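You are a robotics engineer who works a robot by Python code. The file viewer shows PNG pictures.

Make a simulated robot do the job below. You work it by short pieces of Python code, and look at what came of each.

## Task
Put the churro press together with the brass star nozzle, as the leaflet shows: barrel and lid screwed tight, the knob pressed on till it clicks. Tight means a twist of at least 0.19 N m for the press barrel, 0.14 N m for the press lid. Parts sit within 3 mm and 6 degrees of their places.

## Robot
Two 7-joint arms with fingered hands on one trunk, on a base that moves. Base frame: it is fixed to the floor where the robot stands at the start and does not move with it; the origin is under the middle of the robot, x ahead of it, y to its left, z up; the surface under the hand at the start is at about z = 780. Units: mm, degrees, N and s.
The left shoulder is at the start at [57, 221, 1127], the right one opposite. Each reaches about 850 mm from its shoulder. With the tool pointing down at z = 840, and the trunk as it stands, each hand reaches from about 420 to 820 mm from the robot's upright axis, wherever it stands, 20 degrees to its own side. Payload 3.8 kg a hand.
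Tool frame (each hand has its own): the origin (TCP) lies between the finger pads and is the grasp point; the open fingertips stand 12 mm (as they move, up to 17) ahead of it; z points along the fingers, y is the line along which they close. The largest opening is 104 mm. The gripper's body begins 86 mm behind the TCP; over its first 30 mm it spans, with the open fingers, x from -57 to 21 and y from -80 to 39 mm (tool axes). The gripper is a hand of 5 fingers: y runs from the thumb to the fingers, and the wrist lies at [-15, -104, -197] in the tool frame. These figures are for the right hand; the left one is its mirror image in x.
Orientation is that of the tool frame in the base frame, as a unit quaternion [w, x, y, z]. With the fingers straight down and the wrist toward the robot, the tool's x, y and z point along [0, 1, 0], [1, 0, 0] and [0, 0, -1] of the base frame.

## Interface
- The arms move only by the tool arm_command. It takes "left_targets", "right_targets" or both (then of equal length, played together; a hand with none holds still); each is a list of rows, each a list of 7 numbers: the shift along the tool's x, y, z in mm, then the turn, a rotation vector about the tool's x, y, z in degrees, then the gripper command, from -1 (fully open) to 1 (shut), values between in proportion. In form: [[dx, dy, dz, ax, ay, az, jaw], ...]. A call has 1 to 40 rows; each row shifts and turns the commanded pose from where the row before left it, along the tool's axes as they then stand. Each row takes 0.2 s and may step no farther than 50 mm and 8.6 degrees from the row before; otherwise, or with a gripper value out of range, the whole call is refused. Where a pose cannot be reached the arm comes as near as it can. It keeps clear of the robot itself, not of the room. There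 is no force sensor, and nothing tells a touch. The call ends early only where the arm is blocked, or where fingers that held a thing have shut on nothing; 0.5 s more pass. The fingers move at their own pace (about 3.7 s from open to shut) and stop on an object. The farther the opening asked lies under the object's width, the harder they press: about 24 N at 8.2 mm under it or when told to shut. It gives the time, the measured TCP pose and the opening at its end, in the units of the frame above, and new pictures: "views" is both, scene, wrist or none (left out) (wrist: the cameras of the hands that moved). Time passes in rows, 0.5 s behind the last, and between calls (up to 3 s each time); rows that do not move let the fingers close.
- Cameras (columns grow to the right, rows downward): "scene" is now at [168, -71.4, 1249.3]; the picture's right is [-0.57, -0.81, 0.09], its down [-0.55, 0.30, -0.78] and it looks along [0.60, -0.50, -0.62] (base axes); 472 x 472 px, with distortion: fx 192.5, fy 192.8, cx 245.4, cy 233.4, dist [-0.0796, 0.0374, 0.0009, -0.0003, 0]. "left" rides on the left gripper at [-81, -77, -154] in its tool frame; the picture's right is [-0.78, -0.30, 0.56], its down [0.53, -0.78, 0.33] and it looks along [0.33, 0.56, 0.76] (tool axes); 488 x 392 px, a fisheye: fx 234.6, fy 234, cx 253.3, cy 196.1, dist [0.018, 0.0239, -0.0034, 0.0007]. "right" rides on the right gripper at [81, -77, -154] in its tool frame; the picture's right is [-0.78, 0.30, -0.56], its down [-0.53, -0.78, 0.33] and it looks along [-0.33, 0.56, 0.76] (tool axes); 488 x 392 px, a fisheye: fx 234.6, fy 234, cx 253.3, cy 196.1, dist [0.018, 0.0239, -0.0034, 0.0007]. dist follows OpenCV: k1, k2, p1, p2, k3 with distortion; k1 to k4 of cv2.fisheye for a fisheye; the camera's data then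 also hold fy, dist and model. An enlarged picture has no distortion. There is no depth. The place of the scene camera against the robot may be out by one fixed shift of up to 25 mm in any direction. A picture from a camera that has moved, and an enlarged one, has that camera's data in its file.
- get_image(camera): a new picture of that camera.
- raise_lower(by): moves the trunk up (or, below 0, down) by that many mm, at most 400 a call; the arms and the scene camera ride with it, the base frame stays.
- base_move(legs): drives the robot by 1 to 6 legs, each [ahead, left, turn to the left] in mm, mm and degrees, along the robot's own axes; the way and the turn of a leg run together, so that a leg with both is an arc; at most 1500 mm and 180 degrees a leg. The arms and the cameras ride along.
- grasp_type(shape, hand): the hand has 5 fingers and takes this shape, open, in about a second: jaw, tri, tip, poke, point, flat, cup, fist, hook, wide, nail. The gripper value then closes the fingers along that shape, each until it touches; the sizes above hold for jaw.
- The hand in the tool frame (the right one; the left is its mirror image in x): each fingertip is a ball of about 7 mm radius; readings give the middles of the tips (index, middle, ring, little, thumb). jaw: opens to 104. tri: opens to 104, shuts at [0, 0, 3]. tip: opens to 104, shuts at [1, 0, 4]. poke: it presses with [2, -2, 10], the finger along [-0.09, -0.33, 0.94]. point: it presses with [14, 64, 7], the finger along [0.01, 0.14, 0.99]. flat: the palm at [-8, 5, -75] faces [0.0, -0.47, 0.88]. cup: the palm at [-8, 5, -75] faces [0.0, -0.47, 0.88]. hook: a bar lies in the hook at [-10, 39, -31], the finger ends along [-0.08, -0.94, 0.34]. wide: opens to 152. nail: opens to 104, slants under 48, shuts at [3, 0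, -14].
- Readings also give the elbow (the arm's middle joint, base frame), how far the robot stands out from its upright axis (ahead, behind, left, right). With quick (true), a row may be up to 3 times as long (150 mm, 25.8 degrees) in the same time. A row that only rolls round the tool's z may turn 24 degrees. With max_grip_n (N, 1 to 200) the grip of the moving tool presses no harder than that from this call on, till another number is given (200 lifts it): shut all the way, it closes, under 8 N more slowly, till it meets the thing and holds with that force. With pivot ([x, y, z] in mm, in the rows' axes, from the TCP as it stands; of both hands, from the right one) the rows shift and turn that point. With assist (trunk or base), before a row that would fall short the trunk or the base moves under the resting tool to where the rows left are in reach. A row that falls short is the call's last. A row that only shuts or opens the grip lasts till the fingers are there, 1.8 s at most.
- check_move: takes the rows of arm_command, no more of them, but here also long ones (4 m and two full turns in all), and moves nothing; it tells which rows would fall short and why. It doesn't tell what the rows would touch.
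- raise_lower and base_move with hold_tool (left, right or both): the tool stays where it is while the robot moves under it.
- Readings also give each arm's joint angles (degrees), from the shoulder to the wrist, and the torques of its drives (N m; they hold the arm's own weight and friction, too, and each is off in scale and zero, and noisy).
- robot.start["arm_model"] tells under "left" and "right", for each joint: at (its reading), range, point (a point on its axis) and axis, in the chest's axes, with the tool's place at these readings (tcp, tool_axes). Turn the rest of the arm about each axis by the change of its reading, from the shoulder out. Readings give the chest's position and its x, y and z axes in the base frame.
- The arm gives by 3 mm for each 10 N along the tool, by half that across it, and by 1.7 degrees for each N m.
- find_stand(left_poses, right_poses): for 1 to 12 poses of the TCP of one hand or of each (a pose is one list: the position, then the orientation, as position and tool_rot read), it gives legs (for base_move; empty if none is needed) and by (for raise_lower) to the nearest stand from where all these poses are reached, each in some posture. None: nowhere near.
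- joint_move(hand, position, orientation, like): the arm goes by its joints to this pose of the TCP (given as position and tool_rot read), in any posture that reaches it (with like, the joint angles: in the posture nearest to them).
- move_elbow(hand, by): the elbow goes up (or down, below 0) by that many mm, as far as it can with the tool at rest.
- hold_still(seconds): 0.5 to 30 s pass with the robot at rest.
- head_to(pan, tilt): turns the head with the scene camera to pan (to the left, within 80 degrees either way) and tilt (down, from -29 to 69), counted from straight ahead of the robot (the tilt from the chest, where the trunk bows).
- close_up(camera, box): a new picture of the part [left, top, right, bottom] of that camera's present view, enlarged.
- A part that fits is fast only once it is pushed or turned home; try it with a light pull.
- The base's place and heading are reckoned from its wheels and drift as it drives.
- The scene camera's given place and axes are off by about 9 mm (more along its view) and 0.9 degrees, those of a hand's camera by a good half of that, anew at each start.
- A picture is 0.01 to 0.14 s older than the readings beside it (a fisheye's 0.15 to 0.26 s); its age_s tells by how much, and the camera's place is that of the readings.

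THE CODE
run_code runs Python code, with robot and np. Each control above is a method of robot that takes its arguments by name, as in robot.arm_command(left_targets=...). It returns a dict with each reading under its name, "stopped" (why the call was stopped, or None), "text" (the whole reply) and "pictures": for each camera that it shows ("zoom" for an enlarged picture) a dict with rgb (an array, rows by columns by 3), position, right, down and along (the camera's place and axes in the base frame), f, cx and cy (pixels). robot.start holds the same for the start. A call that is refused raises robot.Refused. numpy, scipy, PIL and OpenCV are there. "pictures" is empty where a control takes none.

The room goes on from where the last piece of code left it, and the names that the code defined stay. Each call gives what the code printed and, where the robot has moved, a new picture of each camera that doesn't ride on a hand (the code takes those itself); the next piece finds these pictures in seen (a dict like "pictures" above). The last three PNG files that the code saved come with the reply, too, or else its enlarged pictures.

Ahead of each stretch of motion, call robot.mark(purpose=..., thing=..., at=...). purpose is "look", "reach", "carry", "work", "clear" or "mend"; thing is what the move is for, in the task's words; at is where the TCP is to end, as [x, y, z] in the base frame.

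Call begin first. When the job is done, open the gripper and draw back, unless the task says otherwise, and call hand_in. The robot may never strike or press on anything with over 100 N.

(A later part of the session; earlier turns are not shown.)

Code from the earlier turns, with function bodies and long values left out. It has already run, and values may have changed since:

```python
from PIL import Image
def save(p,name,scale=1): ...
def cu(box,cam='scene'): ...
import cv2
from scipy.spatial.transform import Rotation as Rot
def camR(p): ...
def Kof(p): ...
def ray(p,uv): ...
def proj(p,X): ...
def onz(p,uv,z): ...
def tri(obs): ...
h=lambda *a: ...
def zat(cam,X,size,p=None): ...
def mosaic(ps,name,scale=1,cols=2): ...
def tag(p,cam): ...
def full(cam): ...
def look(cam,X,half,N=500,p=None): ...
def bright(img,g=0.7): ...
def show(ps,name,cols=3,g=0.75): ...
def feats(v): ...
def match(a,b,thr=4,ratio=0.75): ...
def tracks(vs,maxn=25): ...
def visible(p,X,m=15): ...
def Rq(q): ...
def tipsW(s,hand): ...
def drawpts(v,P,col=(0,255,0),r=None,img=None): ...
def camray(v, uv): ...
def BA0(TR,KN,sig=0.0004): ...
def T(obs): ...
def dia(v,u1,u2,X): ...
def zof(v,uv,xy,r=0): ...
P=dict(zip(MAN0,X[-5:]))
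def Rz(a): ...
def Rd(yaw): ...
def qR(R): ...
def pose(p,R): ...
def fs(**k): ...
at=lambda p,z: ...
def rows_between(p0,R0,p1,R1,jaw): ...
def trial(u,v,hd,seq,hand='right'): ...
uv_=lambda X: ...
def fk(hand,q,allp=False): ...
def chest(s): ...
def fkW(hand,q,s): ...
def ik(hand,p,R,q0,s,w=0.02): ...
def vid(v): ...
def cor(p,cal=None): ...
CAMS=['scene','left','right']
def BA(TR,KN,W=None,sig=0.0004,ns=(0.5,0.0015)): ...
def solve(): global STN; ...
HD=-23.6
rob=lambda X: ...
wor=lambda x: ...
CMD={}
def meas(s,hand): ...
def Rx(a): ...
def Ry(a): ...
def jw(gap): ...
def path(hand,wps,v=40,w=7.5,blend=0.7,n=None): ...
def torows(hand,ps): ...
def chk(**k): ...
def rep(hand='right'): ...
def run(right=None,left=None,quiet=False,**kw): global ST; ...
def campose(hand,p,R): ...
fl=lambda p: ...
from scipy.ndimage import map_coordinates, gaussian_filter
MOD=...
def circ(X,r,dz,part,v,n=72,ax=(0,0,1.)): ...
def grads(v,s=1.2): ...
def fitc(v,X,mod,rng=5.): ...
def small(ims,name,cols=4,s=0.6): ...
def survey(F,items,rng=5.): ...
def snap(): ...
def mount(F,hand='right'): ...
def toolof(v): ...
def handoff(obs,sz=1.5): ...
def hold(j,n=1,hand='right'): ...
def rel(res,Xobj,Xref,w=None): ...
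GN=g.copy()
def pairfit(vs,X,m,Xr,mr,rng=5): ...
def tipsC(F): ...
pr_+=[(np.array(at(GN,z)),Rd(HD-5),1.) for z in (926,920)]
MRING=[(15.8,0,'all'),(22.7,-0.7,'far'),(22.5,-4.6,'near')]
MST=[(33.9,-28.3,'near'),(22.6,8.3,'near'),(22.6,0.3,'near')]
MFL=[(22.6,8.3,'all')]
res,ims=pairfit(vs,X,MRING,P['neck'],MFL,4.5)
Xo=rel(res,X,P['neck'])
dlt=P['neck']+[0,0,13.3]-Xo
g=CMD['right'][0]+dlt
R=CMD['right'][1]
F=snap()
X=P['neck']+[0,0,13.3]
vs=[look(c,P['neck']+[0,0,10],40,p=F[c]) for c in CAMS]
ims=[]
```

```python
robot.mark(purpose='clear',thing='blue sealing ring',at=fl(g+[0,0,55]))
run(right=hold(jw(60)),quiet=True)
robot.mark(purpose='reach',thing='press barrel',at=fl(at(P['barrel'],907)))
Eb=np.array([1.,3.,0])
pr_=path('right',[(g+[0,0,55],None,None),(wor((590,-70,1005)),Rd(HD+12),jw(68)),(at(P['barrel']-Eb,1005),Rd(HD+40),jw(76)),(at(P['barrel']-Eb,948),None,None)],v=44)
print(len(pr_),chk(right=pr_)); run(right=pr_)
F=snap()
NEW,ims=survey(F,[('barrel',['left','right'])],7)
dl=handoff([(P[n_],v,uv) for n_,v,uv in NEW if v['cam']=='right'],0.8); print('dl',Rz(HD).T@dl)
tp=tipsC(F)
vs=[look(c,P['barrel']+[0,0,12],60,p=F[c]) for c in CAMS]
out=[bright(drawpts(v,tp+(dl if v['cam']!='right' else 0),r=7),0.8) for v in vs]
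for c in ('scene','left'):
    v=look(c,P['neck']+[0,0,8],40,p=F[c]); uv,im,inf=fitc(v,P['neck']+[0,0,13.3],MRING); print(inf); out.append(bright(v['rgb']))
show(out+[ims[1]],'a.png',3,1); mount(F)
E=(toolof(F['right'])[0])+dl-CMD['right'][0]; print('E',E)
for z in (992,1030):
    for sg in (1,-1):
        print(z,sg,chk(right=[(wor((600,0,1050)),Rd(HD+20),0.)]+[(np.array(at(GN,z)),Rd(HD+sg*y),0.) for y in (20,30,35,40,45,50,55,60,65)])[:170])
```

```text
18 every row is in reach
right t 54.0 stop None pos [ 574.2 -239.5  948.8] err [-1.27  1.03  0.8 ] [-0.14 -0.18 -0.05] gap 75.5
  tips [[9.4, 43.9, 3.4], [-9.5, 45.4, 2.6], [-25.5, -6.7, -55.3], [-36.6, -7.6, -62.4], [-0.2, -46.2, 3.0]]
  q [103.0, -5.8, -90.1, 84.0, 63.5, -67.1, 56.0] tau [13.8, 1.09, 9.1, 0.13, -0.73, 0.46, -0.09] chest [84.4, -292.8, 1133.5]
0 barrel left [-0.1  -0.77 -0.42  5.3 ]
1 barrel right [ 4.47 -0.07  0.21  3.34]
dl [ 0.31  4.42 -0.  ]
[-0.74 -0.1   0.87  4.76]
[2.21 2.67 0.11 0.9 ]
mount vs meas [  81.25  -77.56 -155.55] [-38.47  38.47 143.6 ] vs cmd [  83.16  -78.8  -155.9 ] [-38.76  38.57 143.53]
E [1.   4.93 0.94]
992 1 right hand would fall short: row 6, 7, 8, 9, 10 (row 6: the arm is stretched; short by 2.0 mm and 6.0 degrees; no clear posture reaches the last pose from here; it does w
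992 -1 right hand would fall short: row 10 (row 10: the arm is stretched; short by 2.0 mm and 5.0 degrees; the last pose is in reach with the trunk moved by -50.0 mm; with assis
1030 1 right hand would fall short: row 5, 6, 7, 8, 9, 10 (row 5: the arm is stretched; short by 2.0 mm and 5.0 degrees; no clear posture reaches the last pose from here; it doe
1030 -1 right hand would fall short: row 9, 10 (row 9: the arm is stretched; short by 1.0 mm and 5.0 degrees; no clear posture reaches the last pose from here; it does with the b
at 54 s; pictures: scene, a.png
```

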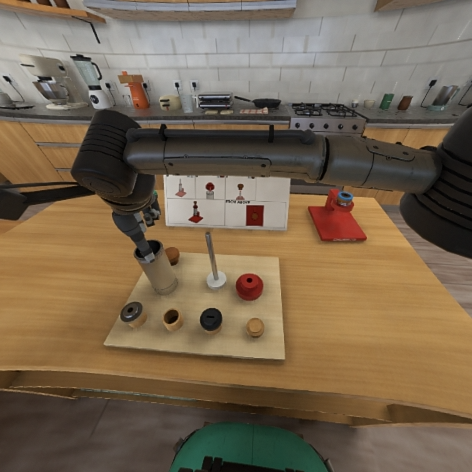

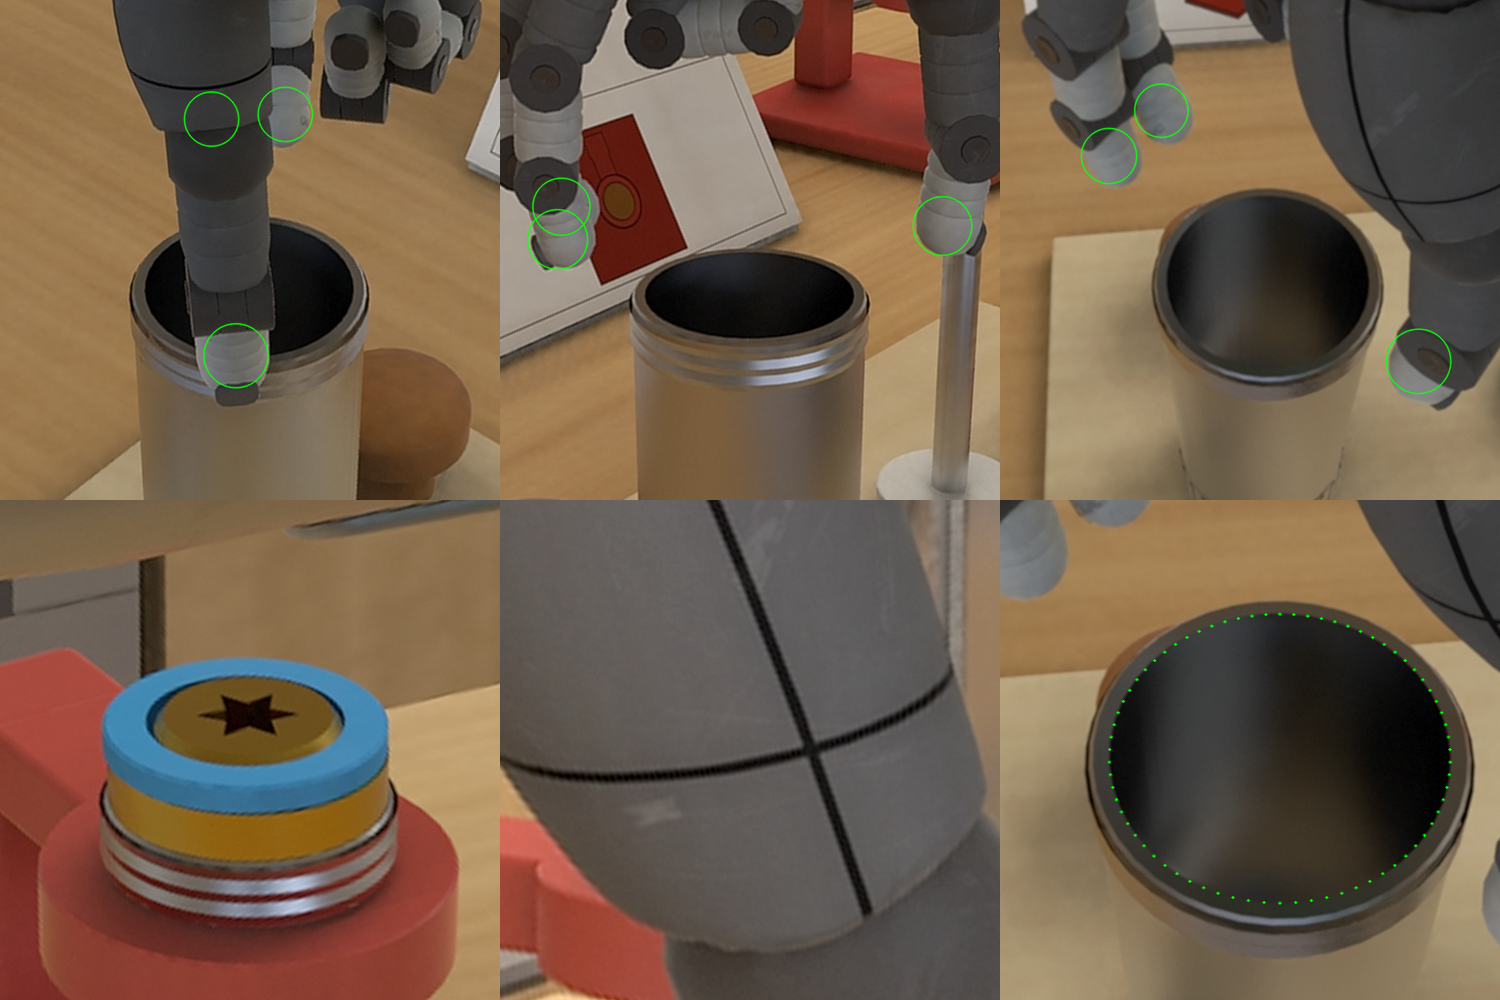

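```python
R=CMD['right'][1]; g=np.array(at(P['barrel'],909))-E*[1,1,0]
run(right=path('right',[(g+[0,0,26],None,jw(74)),(g,None,jw(70))],v=12),quiet=True)
F=snap(); v=look('right',P['barrel']-dl,45,p=F['right']); uv,im0,inf=fitc(v,P['barrel']-dl,MOD['barrel']); pt,Rt=toolof(v); it=Rt.T@(onz(cor(v),uv,P['barrel'][2])-pt); print(inf,'in tool',it)
assert np.hypot(*it[:2])<2.5
run(right=hold(1.,2),max_grip_n=20)
robot.mark(purpose='carry',thing='press barrel',at=fl(at(P['neck'],1000)))
run(right=[(g+[0,0,z],R,1.) for z in (4,12,26,45)])
F=snap(); X=P['barrel']+[0,0,45]
vs=[look(c,X-[0,0,60],95,p=F[c]) for c in CAMS]
ims=[]
for v in vs:
    o_=(dl if v['cam']=='right' else 0)
    uv,im,inf=fitc(v,X-o_,MOD['barrel'],6); uv2,im2,inf2=fitc(v,X-o_-[0,0,133],[(29.4,0,'near'),(29.4,26,'near')],7); print(inf,inf2); ims.append(np.maximum(im,im2))
show(ims,'a.png',3,1)
```

```text
[-1.07 -2.35 -0.96  2.75] in tool [  1.85  -1.3  -16.72]
right t 57.5 stop None pos [ 578.  -242.2  909.4] err [2.53 0.26 0.4 ] [-0.14 -0.18 -0.05] gap 45.6
  tips [[8.8, 32.5, 3.7], [-9.5, 31.8, 3.7], [-24.9, -7.2, -61.8], [-36.1, -8.0, -67.2], [-0.3, -32.0, 2.2]]
  q [99.2, -5.5, -93.1, 83.9, 59.5, -64.2, 57.2] tau [14.53, -0.63, 9.14, 0.21, -0.6, 0.39, -0.11] chest [84.7, -292.9, 1133.5]
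right t 58.8 stop None pos [ 576.2 -241.8  956.2] err [0.73 0.66 2.2 ] [-0.14 -0.18 -0.05] gap 45.5
  tips [[8.8, 32.5, 3.7], [-9.2, 30.7, 4.0], [-25.2, -3.3, -66.2], [-36.5, -5.1, -70.8], [-0.3, -32.0, 2.2]]
  q [103.5, -5.6, -89.3, 83.9, 64.2, -67.6, 55.2] tau [15.84, 0.97, 10.38, -0.03, -0.88, 0.54, -0.01] chest [86.6, -292.1, 1131.1]
[-2.28 -1.22  0.47  3.65] [-1.99 -1.24  1.18  3.2 ]
[ 0.17 -0.39 -0.01  5.57] [-0.38  0.43  0.5   3.4 ]
[-1.18 -0.47  2.36  2.41] [-2.2  -1.41  2.58  2.62]
at 59 s; pictures: scene, a.png
```

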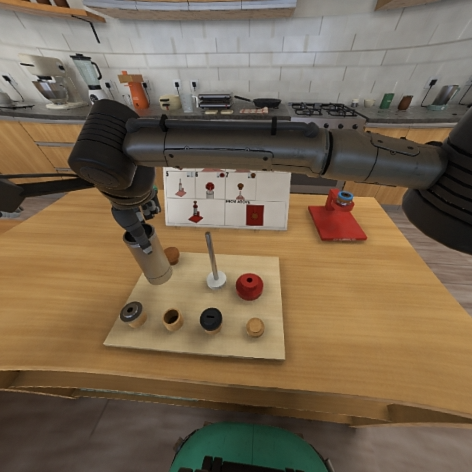

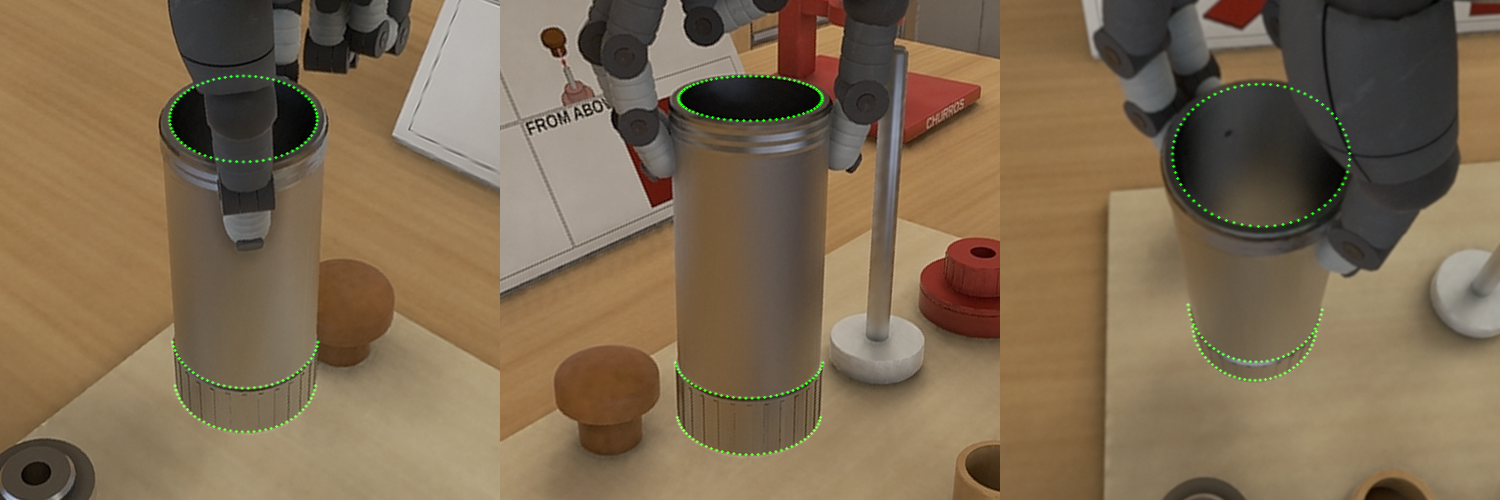

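```python
Y0=25
pr_=path('right',[(wor((450,246,990)),None,None),(wor((550,215,1015)),Rd(HD+38),None),(wor((615,50,1035)),Rd(HD+32),None),(at(GN,1046),Rd(HD+Y0),None)],v=42)
pr_+=[(np.array(at(GN,z)),Rd(HD+Y0),1.) for z in (1037,1031)]
print(len(pr_),chk(right=pr_)); run(right=pr_)
MBB=[(29.5,0,'near'),(29.5,26,'near')]
MS2=[(33.9,-28.5,'near'),(22.6,0.3,'near'),(22.6,8.5,'near')]
def barrel_meas(zb,ref=MS2,rng=6):
    global F,XT,XB
    F=snap(); Xb=np.array(at(P['neck'],zb)); Xt=Xb+[0,0,133.5]; rb={};rt={};i1=[];i2=[]
    for c in CAMS:
        v=look(c,P['neck']+[0,0,(zb-888)/2],52,p=F[c]); v2=look(c,Xt,45,p=F[c])
        ub,a,n1=fitc(v,Xb,MBB,rng); ur,b,n2=fitc(v,P['neck'],ref,4); ut,c_,n3=fitc(v2,Xt,MOD['barrel'],rng)
        print(c,'bot',n1,'ref',n2,'top',n3); i1.append(np.maximum(a,b)); i2.append(c_)
        rb[c]=(v,ub,ur); q=cor(v); rt[c]=(v,proj(q,q['position']+100*ray(cor(v2),ut)),ur)
    small(i1+i2,'a.png',3,0.9); return rb,rt,Xb,Xt
rb,rt,Xb,Xt=barrel_meas(915)
for w in ({},{'right':0.01}):
    XB=rel(rb,Xb,P['neck'],w); XT=rel(rt,Xt,P['neck'],w); print(Rz(HD).T@(XB-P['neck']),Rz(HD).T@(XT-P['neck']))
```

```text
19 every row is in reach
right t 63.7 stop None pos [ 646.7 -812.2 1031.9] err [-1.08 -0.04  0.9 ] [ 0.    0.   -0.27] gap 45.2
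  tips [[8.8, 32.5, 3.7], [-9.2, 30.7, 4.0], [-25.2, -3.3, -66.2], [-36.5, -5.1, -70.8], [-0.3, -32.0, 2.2]]
  q [104.1, 25.2, -73.5, 33.7, 87.8, -68.4, -18.1] tau [21.17, 0.35, 5.86, 2.41, 0.27, 0.93, -0.04] chest [85.9, -292.2, 1133.8]
scene bot [-2.35 -0.19  1.35  3.37] ref [-0.35  0.21 -1.32  3.16] top [-2.16 -1.26 -1.08  5.24]
left bot [-1.23  0.08  0.08  2.7 ] ref [-0.4  -0.05 -2.37  3.44] top [-3.91 -0.83  0.1   2.63]
right bot [ 1.24  0.   -1.99  2.82] ref [2.22 2.99 0.15 2.11] top [ 1.61 -0.45  0.13  3.57]
res {'scene': 0.97, 'left': 1.27, 'right': 0.84}
res {'scene': 0.31, 'left': 0.34, 'right': 0.59}
[ 2.61 -0.08 26.12] [  4.19  -0.39 160.51]
res {'scene': 0.41, 'left': 0.43, 'right': 3.6}
res {'scene': 0.1, 'left': 0.1, 'right': 0.92}
[-0.04  2.   27.01] [  4.24  -0.03 160.6 ]
at 64 s; pictures: scene, a.png
```

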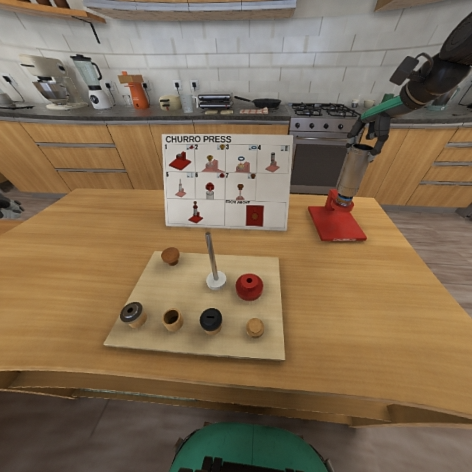

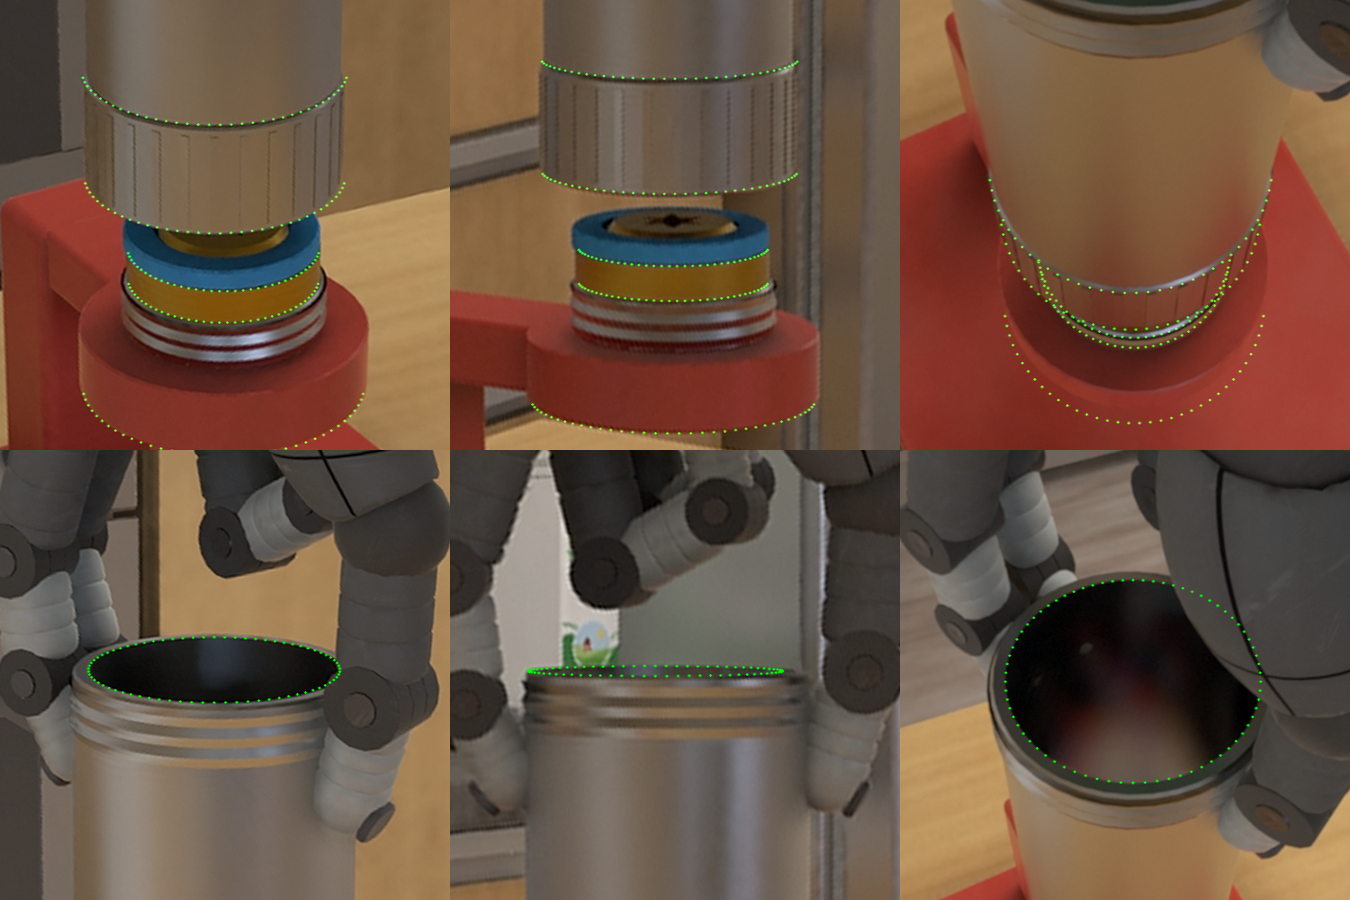

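```python
vs=[look(c,P['neck']+[0,0,8],42,p=F[c],N=700) for c in CAMS]
def drawc(v,X,mod,img=None,col=(0,255,0),n=48):
    img=bright(v['rgb'],0.7) if img is None else img
    for m in mod:
        for w_ in proj(cor(v),circ(np.array(X,float),*m,v,n)[0]): cv2.circle(img,(int(w_[0]*16),int(w_[1]*16)),16,col,-1,cv2.LINE_AA,4)
    return img
Image.fromarray(np.hstack([bright(v['rgb'],0.65) for v in vs])).save('a.png')
for v in vs: print(rob(cor(v)['position']),Rz(HD).T@cor(v)['right'])
```

```text
[ 190.4    20.1  1212.44] [-0.44 -0.9  -0.  ]
[ 211.11  511.28 1085.23] [-0.82 -0.57 -0.  ]
[ 632.07 -209.34 1191.09] [-0.36 -0.93 -0.  ]
at 64 s; pictures: none, as the robot has not moved
```

View /workdir/runs/start0/a.png

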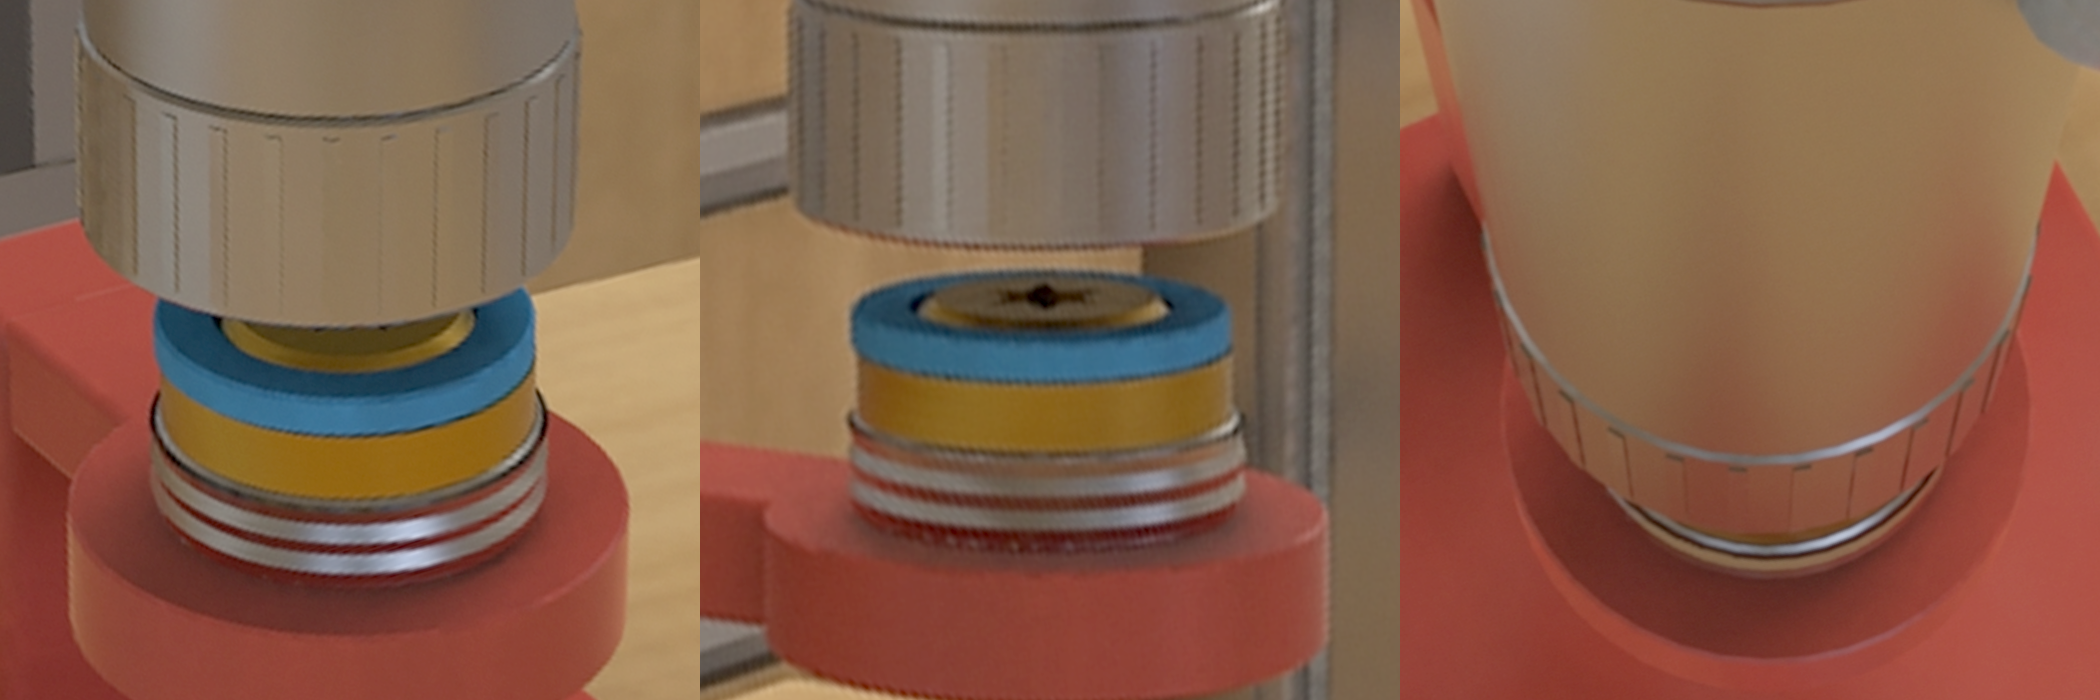

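```python
ST=robot.hold_still(seconds=1.0); rep()
F=snap()
vs=[look(c,P['neck']+[0,0,8],42,p=F[c],N=600) for c in CAMS]
vt=[look(c,P['neck']+[0,0,150],42,p=F[c],N=600) for c in CAMS]
Image.fromarray(np.vstack([np.hstack([bright(v['rgb'],0.65) for v in vs]),np.hstack([bright(v['rgb'],0.65)[150:450] for v in vt])])).save('b.png'); save(vs[0],'c.png',0.1)
for v in vs: print(fitc(v,at(P['neck'],915),MBB,5)[2],fitc(v,P['neck'],[(33.9,-12,'near')],4)[2])
```

```text
right t 64.7 stop None pos [ 646.5 -812.5 1031.6] err [-1.28 -0.34  0.6 ] [-0.08  0.08 -0.27] gap 45.2
  tips [[8.8, 32.5, 3.7], [-9.2, 30.7, 4.0], [-25.2, -3.3, -66.2], [-36.5, -5.1, -70.8], [-0.3, -32.0, 2.2]]
  q [104.0, 25.2, -73.5, 33.7, 87.8, -68.4, -18.1] tau [21.85, -0.31, 5.99, 2.14, 0.33, 0.95, -0.04] chest [85.9, -292.3, 1133.8]
[-1.69  0.09  1.28  3.07] [-0.06 -0.17 -0.17  2.06]
[-1.48  0.14 -0.52  2.38] [-1.24 -0.24 -0.45  1.68]
[ 1.65  0.18 -2.84  2.8 ] [ 3.21 -0.95 -1.63  2.45]
at 65 s; pictures: scene, b.png, c.png
```

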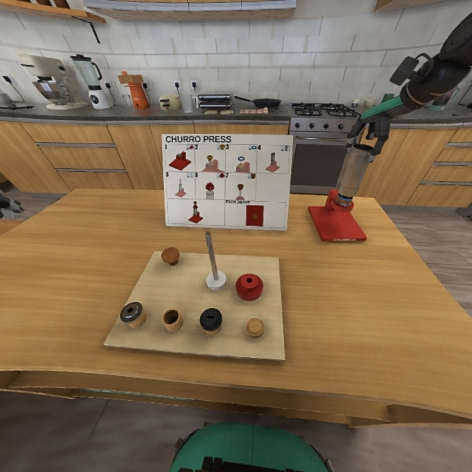

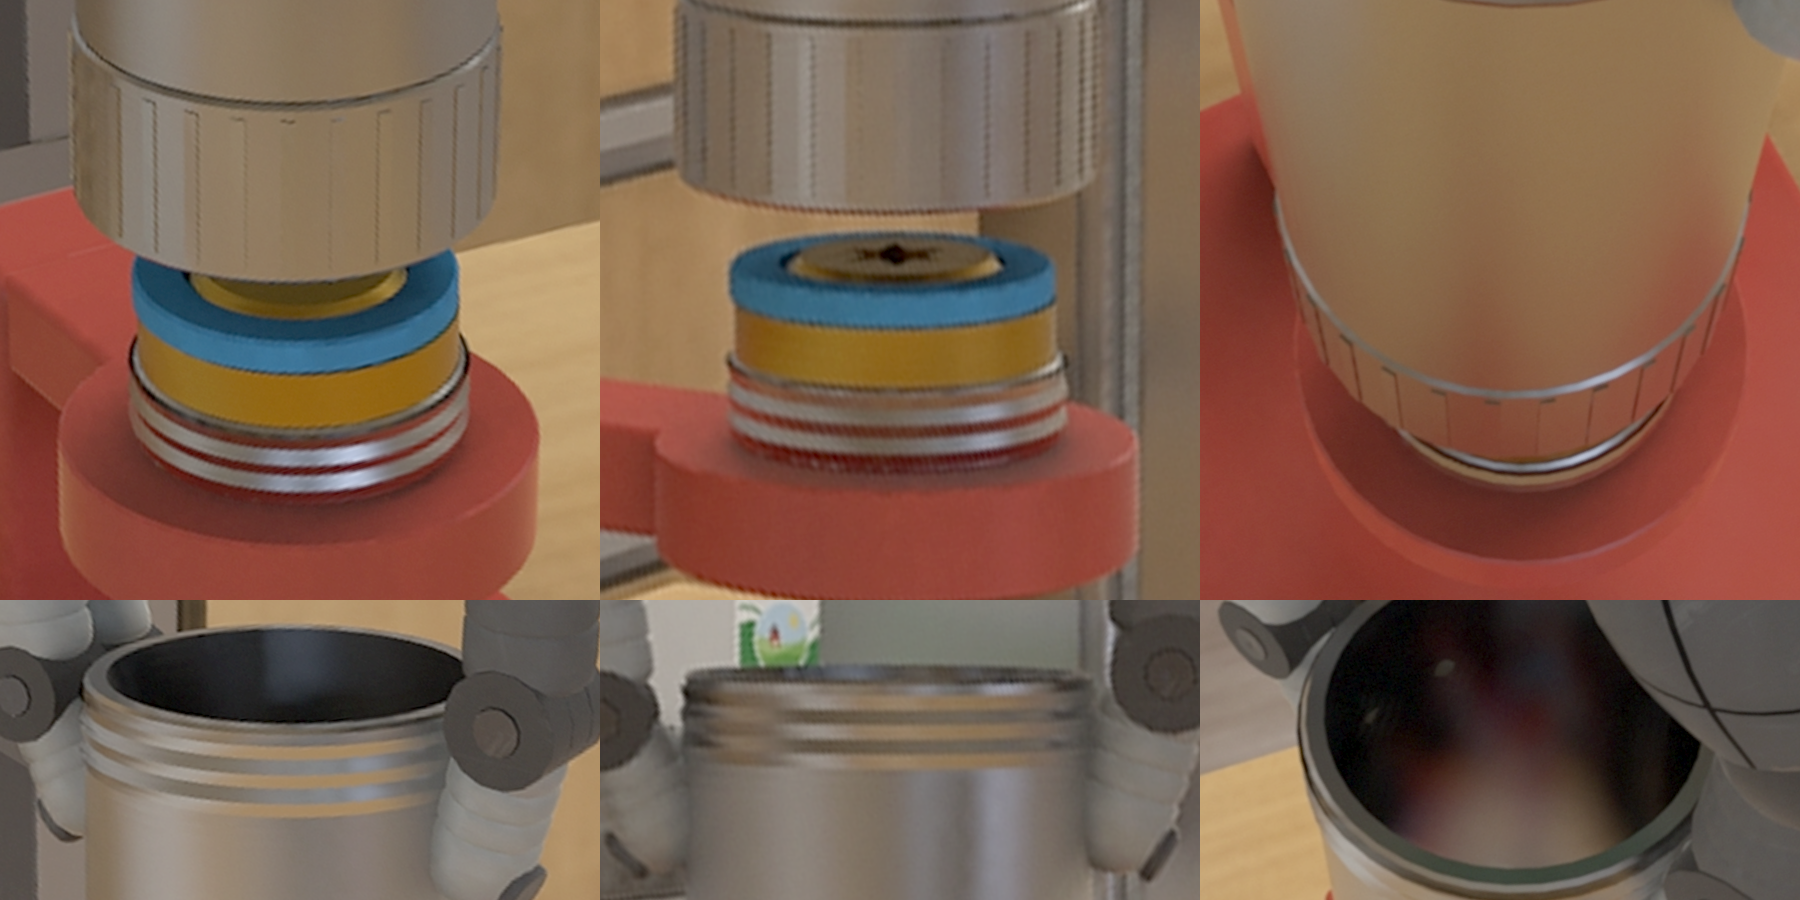

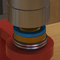

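```python
import os; os.remove('c.png')
SIGT=np.array([0.4,0.45,0.2,0.22,0.08,0.07,0.035])
def wrench(s,s0,hand='right'):
    """force and moment that the hand puts on the thing, against reading s0 (robot axes)"""
    p,R,pts,axs=fkW(hand,s[hand+'_joint angles'],s); J=np.c_[np.cross(axs,(p-pts)/1000),axs]
    dt=np.array(s[hand+'_joint torques'])-np.array(s0[hand+'_joint torques'] if isinstance(s0,dict) else s0)
    A=np.r_[J/SIGT[:,None],np.diag([1/15]*3+[1/0.6]*3)]; x=np.linalg.lstsq(A,np.r_[dt/SIGT,np.zeros(6)],rcond=None)[0]
    return Rz(HD).T@x[:3],Rz(HD).T@x[3:],np.sqrt(np.diag(np.linalg.inv(A.T@A)))
R=CMD['right'][1]; g=CMD['right'][0]+Rz(HD)@[-0.5,-1.8,0]
run(right=[(g+[0,0,-z],R,1.) for z in (3,8,13,18,21,22,22)]); SF=ST
def collar(zb,name='a.png',half=42,rng=4):
    F=snap(); vs=[look(c,P['neck']+[0,0,0],half,p=F[c]) for c in CAMS]; ims=[]; out=[]
    for v in vs:
        _,a,n1=fitc(v,at(P['neck'],zb),MBB,rng); _,b,n2=fitc(v,P['neck'],[(33.9,-12,'near'),(33.9,-28,'near')],4)
        el=np.sqrt(1-cor(v)['along'][2]**2); out.append((n1[0]-n2[0],zb-(n1[1]-n2[1])/el))
        print(v['cam'],'side %.2f  z %.2f'%out[-1],n1,n2); ims.append(bright(v['rgb'],0.7))
    show(ims,name,3,1); return F,vs
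F,vs=collar(893)
```

```text
right t 66.3 stop None pos [ 646.4 -814.5 1009.4] err [-0.21 -0.89  0.4 ] [-0.08  0.08 -0.27] gap 45.2
  tips [[8.8, 32.5, 3.7], [-9.2, 30.7, 4.0], [-25.2, -3.3, -66.2], [-36.5, -5.1, -70.8], [-0.3, -32.0, 2.2]]
  q [101.6, 26.5, -73.1, 35.8, 87.3, -66.6, -17.8] tau [21.94, -0.47, 6.36, 2.2, 0.34, 0.96, -0.06] chest [85.9, -292.2, 1133.8]
scene side 0.25  z 893.99 [-0.01 -1.23  0.11  3.09] [-0.26 -0.35  0.61  2.45]
left side 0.38  z 893.92 [-0.57 -1.17  0.    3.02] [-0.96 -0.26 -0.66  2.53]
right side 0.88  z 895.22 [ 2.04  0.37 -2.72  3.04] [ 1.16  1.18 -2.31  2.01]
at 66 s; pictures: scene, a.png
```

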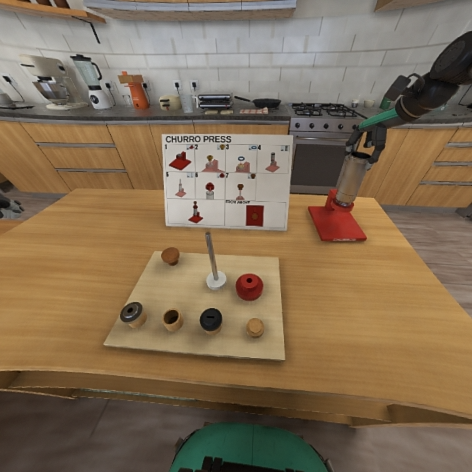

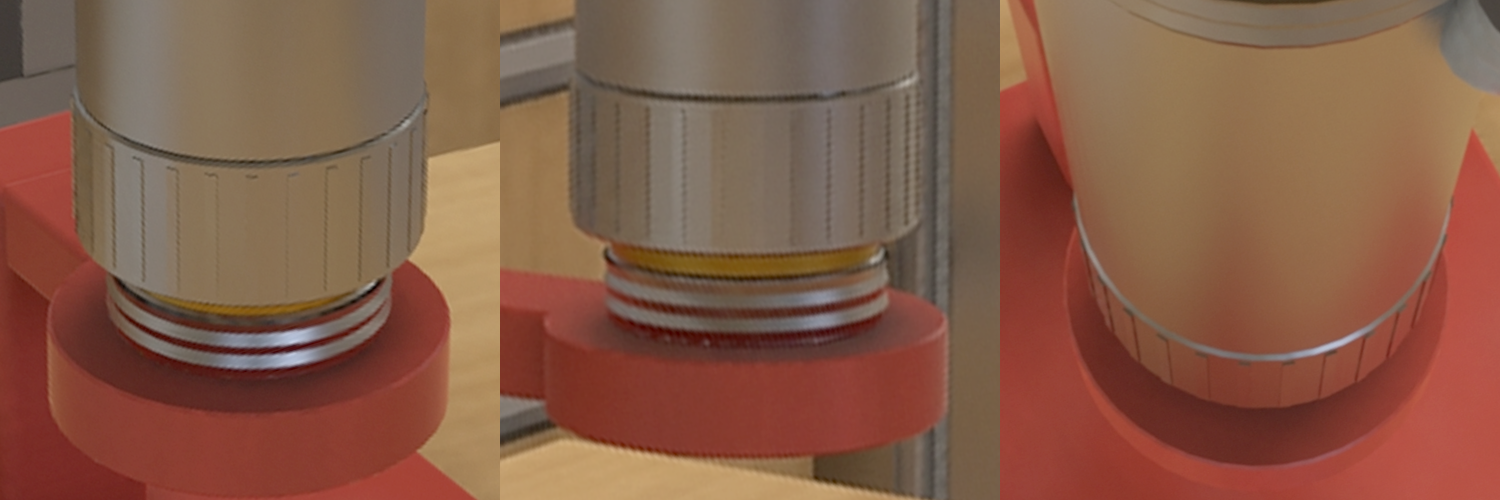

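```python
g=CMD['right'][0]+Rz(HD)@[0.2,0.3,0]
run(right=[(g+[0,0,-z],R,1.) for z in (3,6,9,11,12.5)])
print(wrench(ST,SF)); F,vs=collar(883,rng=5)
```

```text
right t 67.7 stop None pos [ 645.8 -813.8 1001.9] err [-1.11 -0.39  5.4 ] [-0.16 -0.16 -0.43] gap 45.1
  tips [[8.8, 32.5, 3.7], [-9.2, 30.7, 4.0], [-25.2, -3.3, -66.2], [-36.5, -5.1, -70.8], [-0.3, -32.0, 2.2]]
  q [101.9, 27.6, -76.9, 37.5, 90.1, -64.7, -17.0] tau [15.51, -1.17, 4.61, 1.5, 0.37, 0.32, -0.15] chest [85.2, -291.5, 1132.7]
(array([ 2.2 , -0.16, -8.75]), array([0.46, 0.24, 0.38]), array([2.14, 1.09, 0.64, 0.22, 0.45, 0.16]))
scene side 0.22  z 885.82 [-0.05 -2.83  0.82  3.2 ] [-0.27 -0.33  0.43  2.58]
left side 0.58  z 885.88 [-0.43 -3.61 -0.34  2.83] [-1.01 -0.8  -0.34  2.49]
right side 0.28  z 885.14 [ 1.62  0.   -1.65  2.95] [ 1.34  0.81 -2.11  2.  ]
at 68 s; pictures: scene, a.png
```

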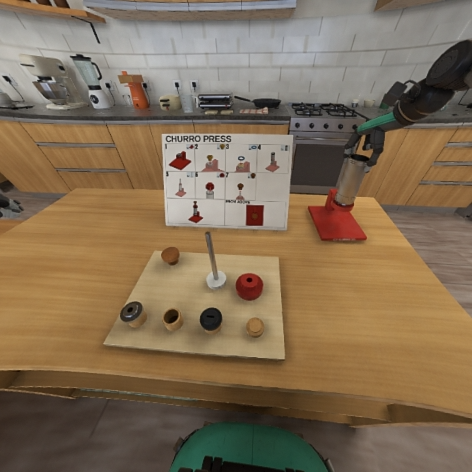

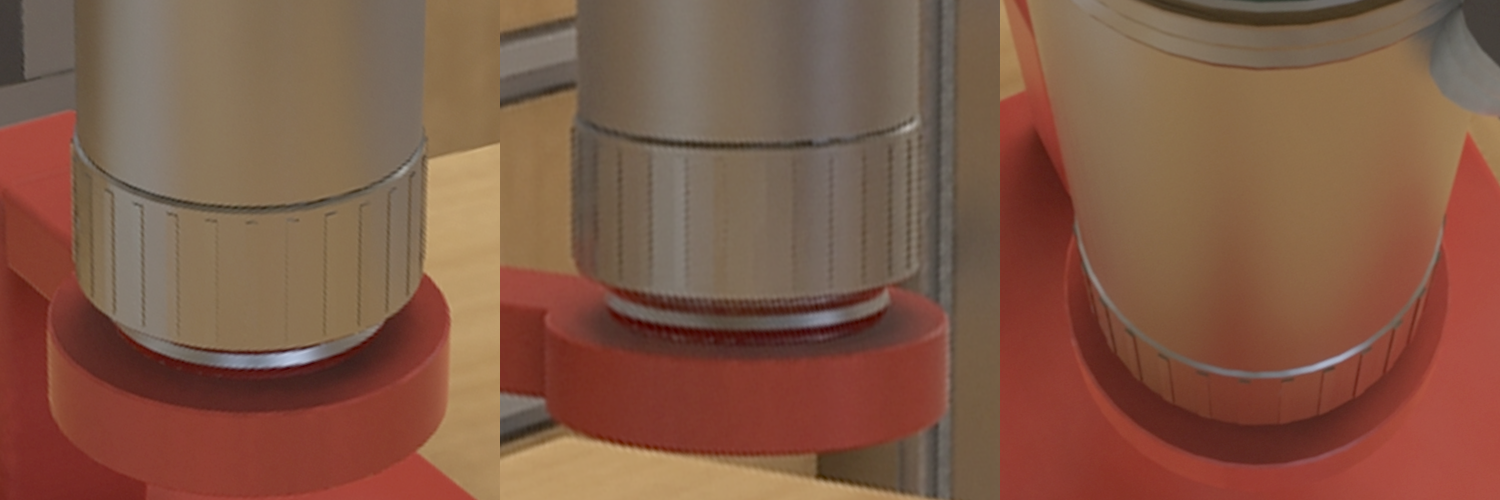

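```python
def rows_between(p0,R0,p1,R1,jaw):
    return [round(float(x),4)+0. for x in np.r_[R0.T@(np.array(p1)-p0),Rot.from_matrix(R0.T@R1).as_rotvec(degrees=True),jaw]]
def topview(F,z=795,half=130,N=520):
    c=np.array(at(P['neck'],z)); v=look('scene',c,150,N=700,p=F['scene']); s_=np.linspace(half,-half,N)
    gx,gy=np.meshgrid(s_,s_,indexing='ij'); W=c+np.stack([gx,gy,0*gx],-1).reshape(-1,3)@Rz(HD).T
    u=proj(cor(v),W).reshape(N,N,2).astype(np.float32); return cv2.remap(v['rgb'],u[...,0],u[...,1],cv2.INTER_LINEAR)
def standpose(F):
    im=topview(F).astype(float); red=im[...,0]/(im[...,1]+1); m=red>1.9
    cols=np.arange(160,360); fr=[np.max(np.nonzero(m[:,c])[0]) for c in cols]; a,b=np.polyfit(cols-260,fr,1)
    rws=np.arange(250,400); lf=[np.min(np.nonzero(m[r_])[0]) for r_ in rws]; a2,b2=np.polyfit(rws-260,lf,1)
    print('stand: front %.1f left %.1f mm, angle %.2f %.2f'%((b-260)/2,(260-b2)/2,-np.degrees(np.arctan(a)),np.degrees(np.arctan(a2)))); return im.astype(np.uint8)
TOP0=standpose(F)
def twist(p,y0,y1,j,step=16):
    n=int(np.ceil(abs(y1-y0)/step))+1; sp=np.ones(n); sp[0]=sp[-1]=0.5
    return [(np.array(p,float),Rd(HD+y),j) for y in y0+(y1-y0)*np.cumsum(sp)/sp.sum()]
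robot.mark(purpose='work',thing='press barrel',at=fl(CMD['right'][0]))
SA=ST
run(right=twist(CMD['right'][0],25,-55,1.,12))
F,vs=collar(884,rng=4); standpose(F);
```

```text
stand: front 94.4 left 81.1 mm, angle 3.76 5.02
right t 69.8 stop None pos [ 645.1 -812.1 1000.8] err [-1.81  1.31  4.3 ] [-0.1  -0.13  0.19] gap 44.6
  tips [[8.2, 31.8, 3.4], [-10.0, 28.4, 4.1], [-25.2, -3.3, -66.2], [-36.5, -5.1, -70.8], [-0.6, -32.9, 2.8]]
  q [106.3, 10.0, -91.8, 27.2, 58.5, -83.9, 72.2] tau [18.97, -0.46, 3.06, -0.25, -0.88, 0.91, 0.08] chest [83.3, -292.3, 1134.3]
scene side 0.09  z 885.13 [-0.06 -1.09  0.55  3.12] [-0.15 -0.09 -0.04  2.5 ]
left side 0.17  z 884.80 [-0.5  -1.46 -0.04  3.06] [-0.67 -0.67  0.09  2.51]
right side 0.69  z 883.28 [ 0.33 -0.31 -1.58  2.75] [-0.36 -0.59 -0.31  1.81]
stand: front 93.4 left 81.2 mm, angle 5.88 5.13
at 70 s; pictures: scene, a.png
```

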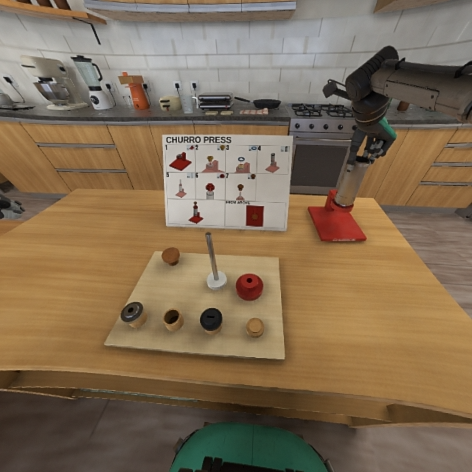

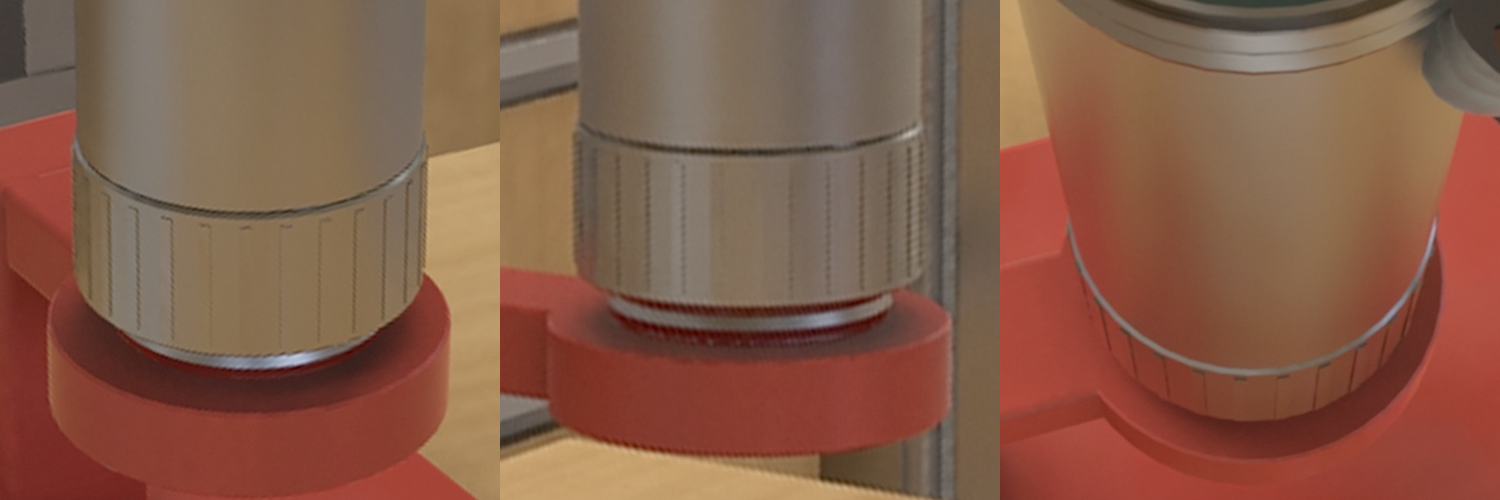

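```python
GB=CMD['right'][0]+Rz(HD)@[-1.6,0.3,0]+[0,0,2]
YAW=-55
def stroke(p,gap,y0=32,y1=-55,grip=8):
    global YAW,SO
    rows=[(CMD['right'][0],Rd(HD+YAW),jw(gap))]
    if np.linalg.norm(p-CMD['right'][0])>0.01: rows+=[(p,Rd(HD+YAW+7),jw(gap))]+twist(p,YAW+7,y0,jw(gap),22)
    else: rows+=twist(p,YAW,y0,jw(gap),23)
    rows+=[(p,Rd(HD+y0),1.)]*2+twist(p,y0,y1,1.,15)
    run(right=rows,max_grip_n=grip); YAW=y1
stroke(GB,68)
F,vs=collar(884,rng=3); standpose(F);
```

```text
right t 75.6 stop None pos [ 644.3 -811.4  997.8] err [-1.26  1.1  -0.7 ] [ 0.24 -0.09 -0.15] gap 48.3
  tips [[9.4, 31.3, 4.1], [-9.0, 30.3, 3.8], [-26.0, -5.9, -65.2], [-37.1, -5.0, -69.3], [0.1, -33.8, 2.8]]
  q [106.7, 10.0, -93.1, 27.4, 59.9, -83.9, 72.6] tau [22.86, 1.5, 3.27, -1.08, -1.82, 0.51, 0.01] chest [85.3, -292.2, 1132.9]
scene side 0.08  z 884.06 [-0.01 -0.23  0.59  3.45] [-0.1  -0.18  0.12  2.51]
left side 0.62  z 884.01 [ 0.38  0.66 -0.35  2.92] [-0.24  0.67 -0.51  2.56]
right side 0.70  z 883.08 [ 1.74 -1.2  -1.68  2.85] [ 1.05 -1.54 -0.43  1.86]
stand: front 94.1 left 81.1 mm, angle 6.70 5.11
at 76 s; pictures: scene, a.png
```

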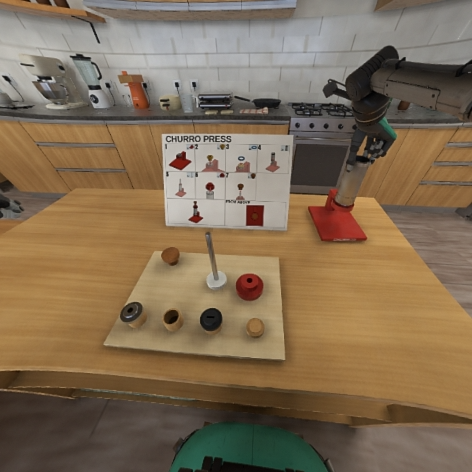

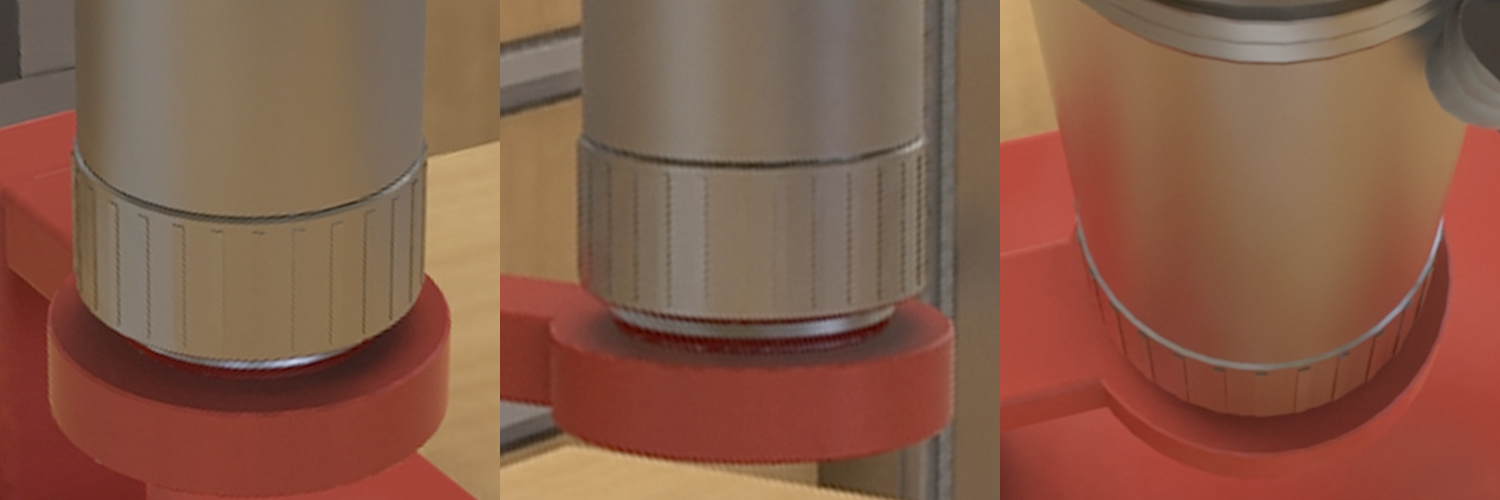

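```python
def knurl(v,zc,r=29.5,hs=(6,20),N=28,dx=0):
    q=cor(v); C=np.array(at(P['neck'],zc))+dx*q['right']; e=q['position']-C; a0=np.arctan2(e[1],e[0]); a=a0+np.radians(np.linspace(-51.4,51.4,400))
    g=cv2.cvtColor(v['rgb'],cv2.COLOR_RGB2GRAY).astype(float); prof=0
    for hh in np.linspace(*hs,25):
        u=proj(q,C+np.c_[r*np.cos(a),r*np.sin(a),0*a+hh]); prof=prof+map_coordinates(g,[u[:,1],u[:,0]],order=1)/25
    from scipy.ndimage import grey_closing
    d=grey_closing(prof,9)-prof; z=(d*np.exp(1j*N*a)).sum(); return np.degrees(np.angle(z))/N,abs(z)/d.sum()
def bstate(zb):
    F=snap(); vs=[look(c,P['neck'],42,p=F[c]) for c in CAMS]; zs=[]; ph=[]
    for v in vs[:2]:
        _,a,n1=fitc(v,at(P['neck'],zb),MBB,3); _,b,n2=fitc(v,P['neck'],[(33.9,-12,'near'),(33.9,-28,'near')],3)
        el=np.sqrt(1-cor(v)['along'][2]**2); zs.append(zb-(n1[1]-n2[1])/el); ph.append(knurl(v,zb,dx=n1[0]))
    im=topview(F).astype(float); m=im[...,0]/(im[...,1]+1)>1.9; rws=np.arange(250,400); a2,b2=np.polyfit(rws-260,[np.min(np.nonzero(m[r_])[0]) for r_ in rws],1)
    show([bright(v['rgb'],0.7) for v in vs],'a.png',3,1)
    out=dict(z=np.mean(zs),ph=ph[0][0],ang=np.degrees(np.arctan(a2)),left=(260-b2)/2); print({k:round(float(x),2) for k,x in out.items()},np.array(ph).ravel()); return out
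b0=bstate(884); per=360/28
for i in range(3):
    GB=GB-[0,0,1.0]
    stroke(GB,68); b1=bstate(b0['z']-0.9); lag=(b1['ph']-b0['ph']+87+per/2)%per-per/2
    print('dz',b1['z']-b0['z'],'lag',lag); stop=b0['z']-b1['z']<0.6 or abs(lag)>2.5 or abs(b1['ang']-b0['ang'])>0.7 or ST['stopped']; b0=b1
    if stop: print('STOP'); break
```

```text
{'z': 883.99, 'ph': 4.38, 'ang': 4.94, 'left': 80.95} [ 4.38  0.47 -6.25  0.41]
right t 81.8 stop None pos [ 645.  -811.8  998. ] err [-0.56  0.7   0.5 ] [-0.44 -0.16  0.42] gap 49.3
  tips [[9.3, 31.9, 3.6], [-9.0, 31.4, 3.0], [-24.8, -5.2, -66.5], [-37.4, -6.0, -70.0], [-1.9, -33.3, 3.5]]
  q [106.5, 11.1, -93.1, 29.5, 59.3, -83.9, 73.4] tau [23.07, 1.12, 3.39, -1.24, -2.05, 1.03, 0.14] chest [84.8, -291.7, 1132.9]
{'z': 883.15, 'ph': -2.57, 'ang': 5.02, 'left': 81.17} [-2.57  0.46 -0.48  0.45]
dz -0.8404456382138505 lag 2.902346624916527
STOP
at 82 s; pictures: scene, a.png
```

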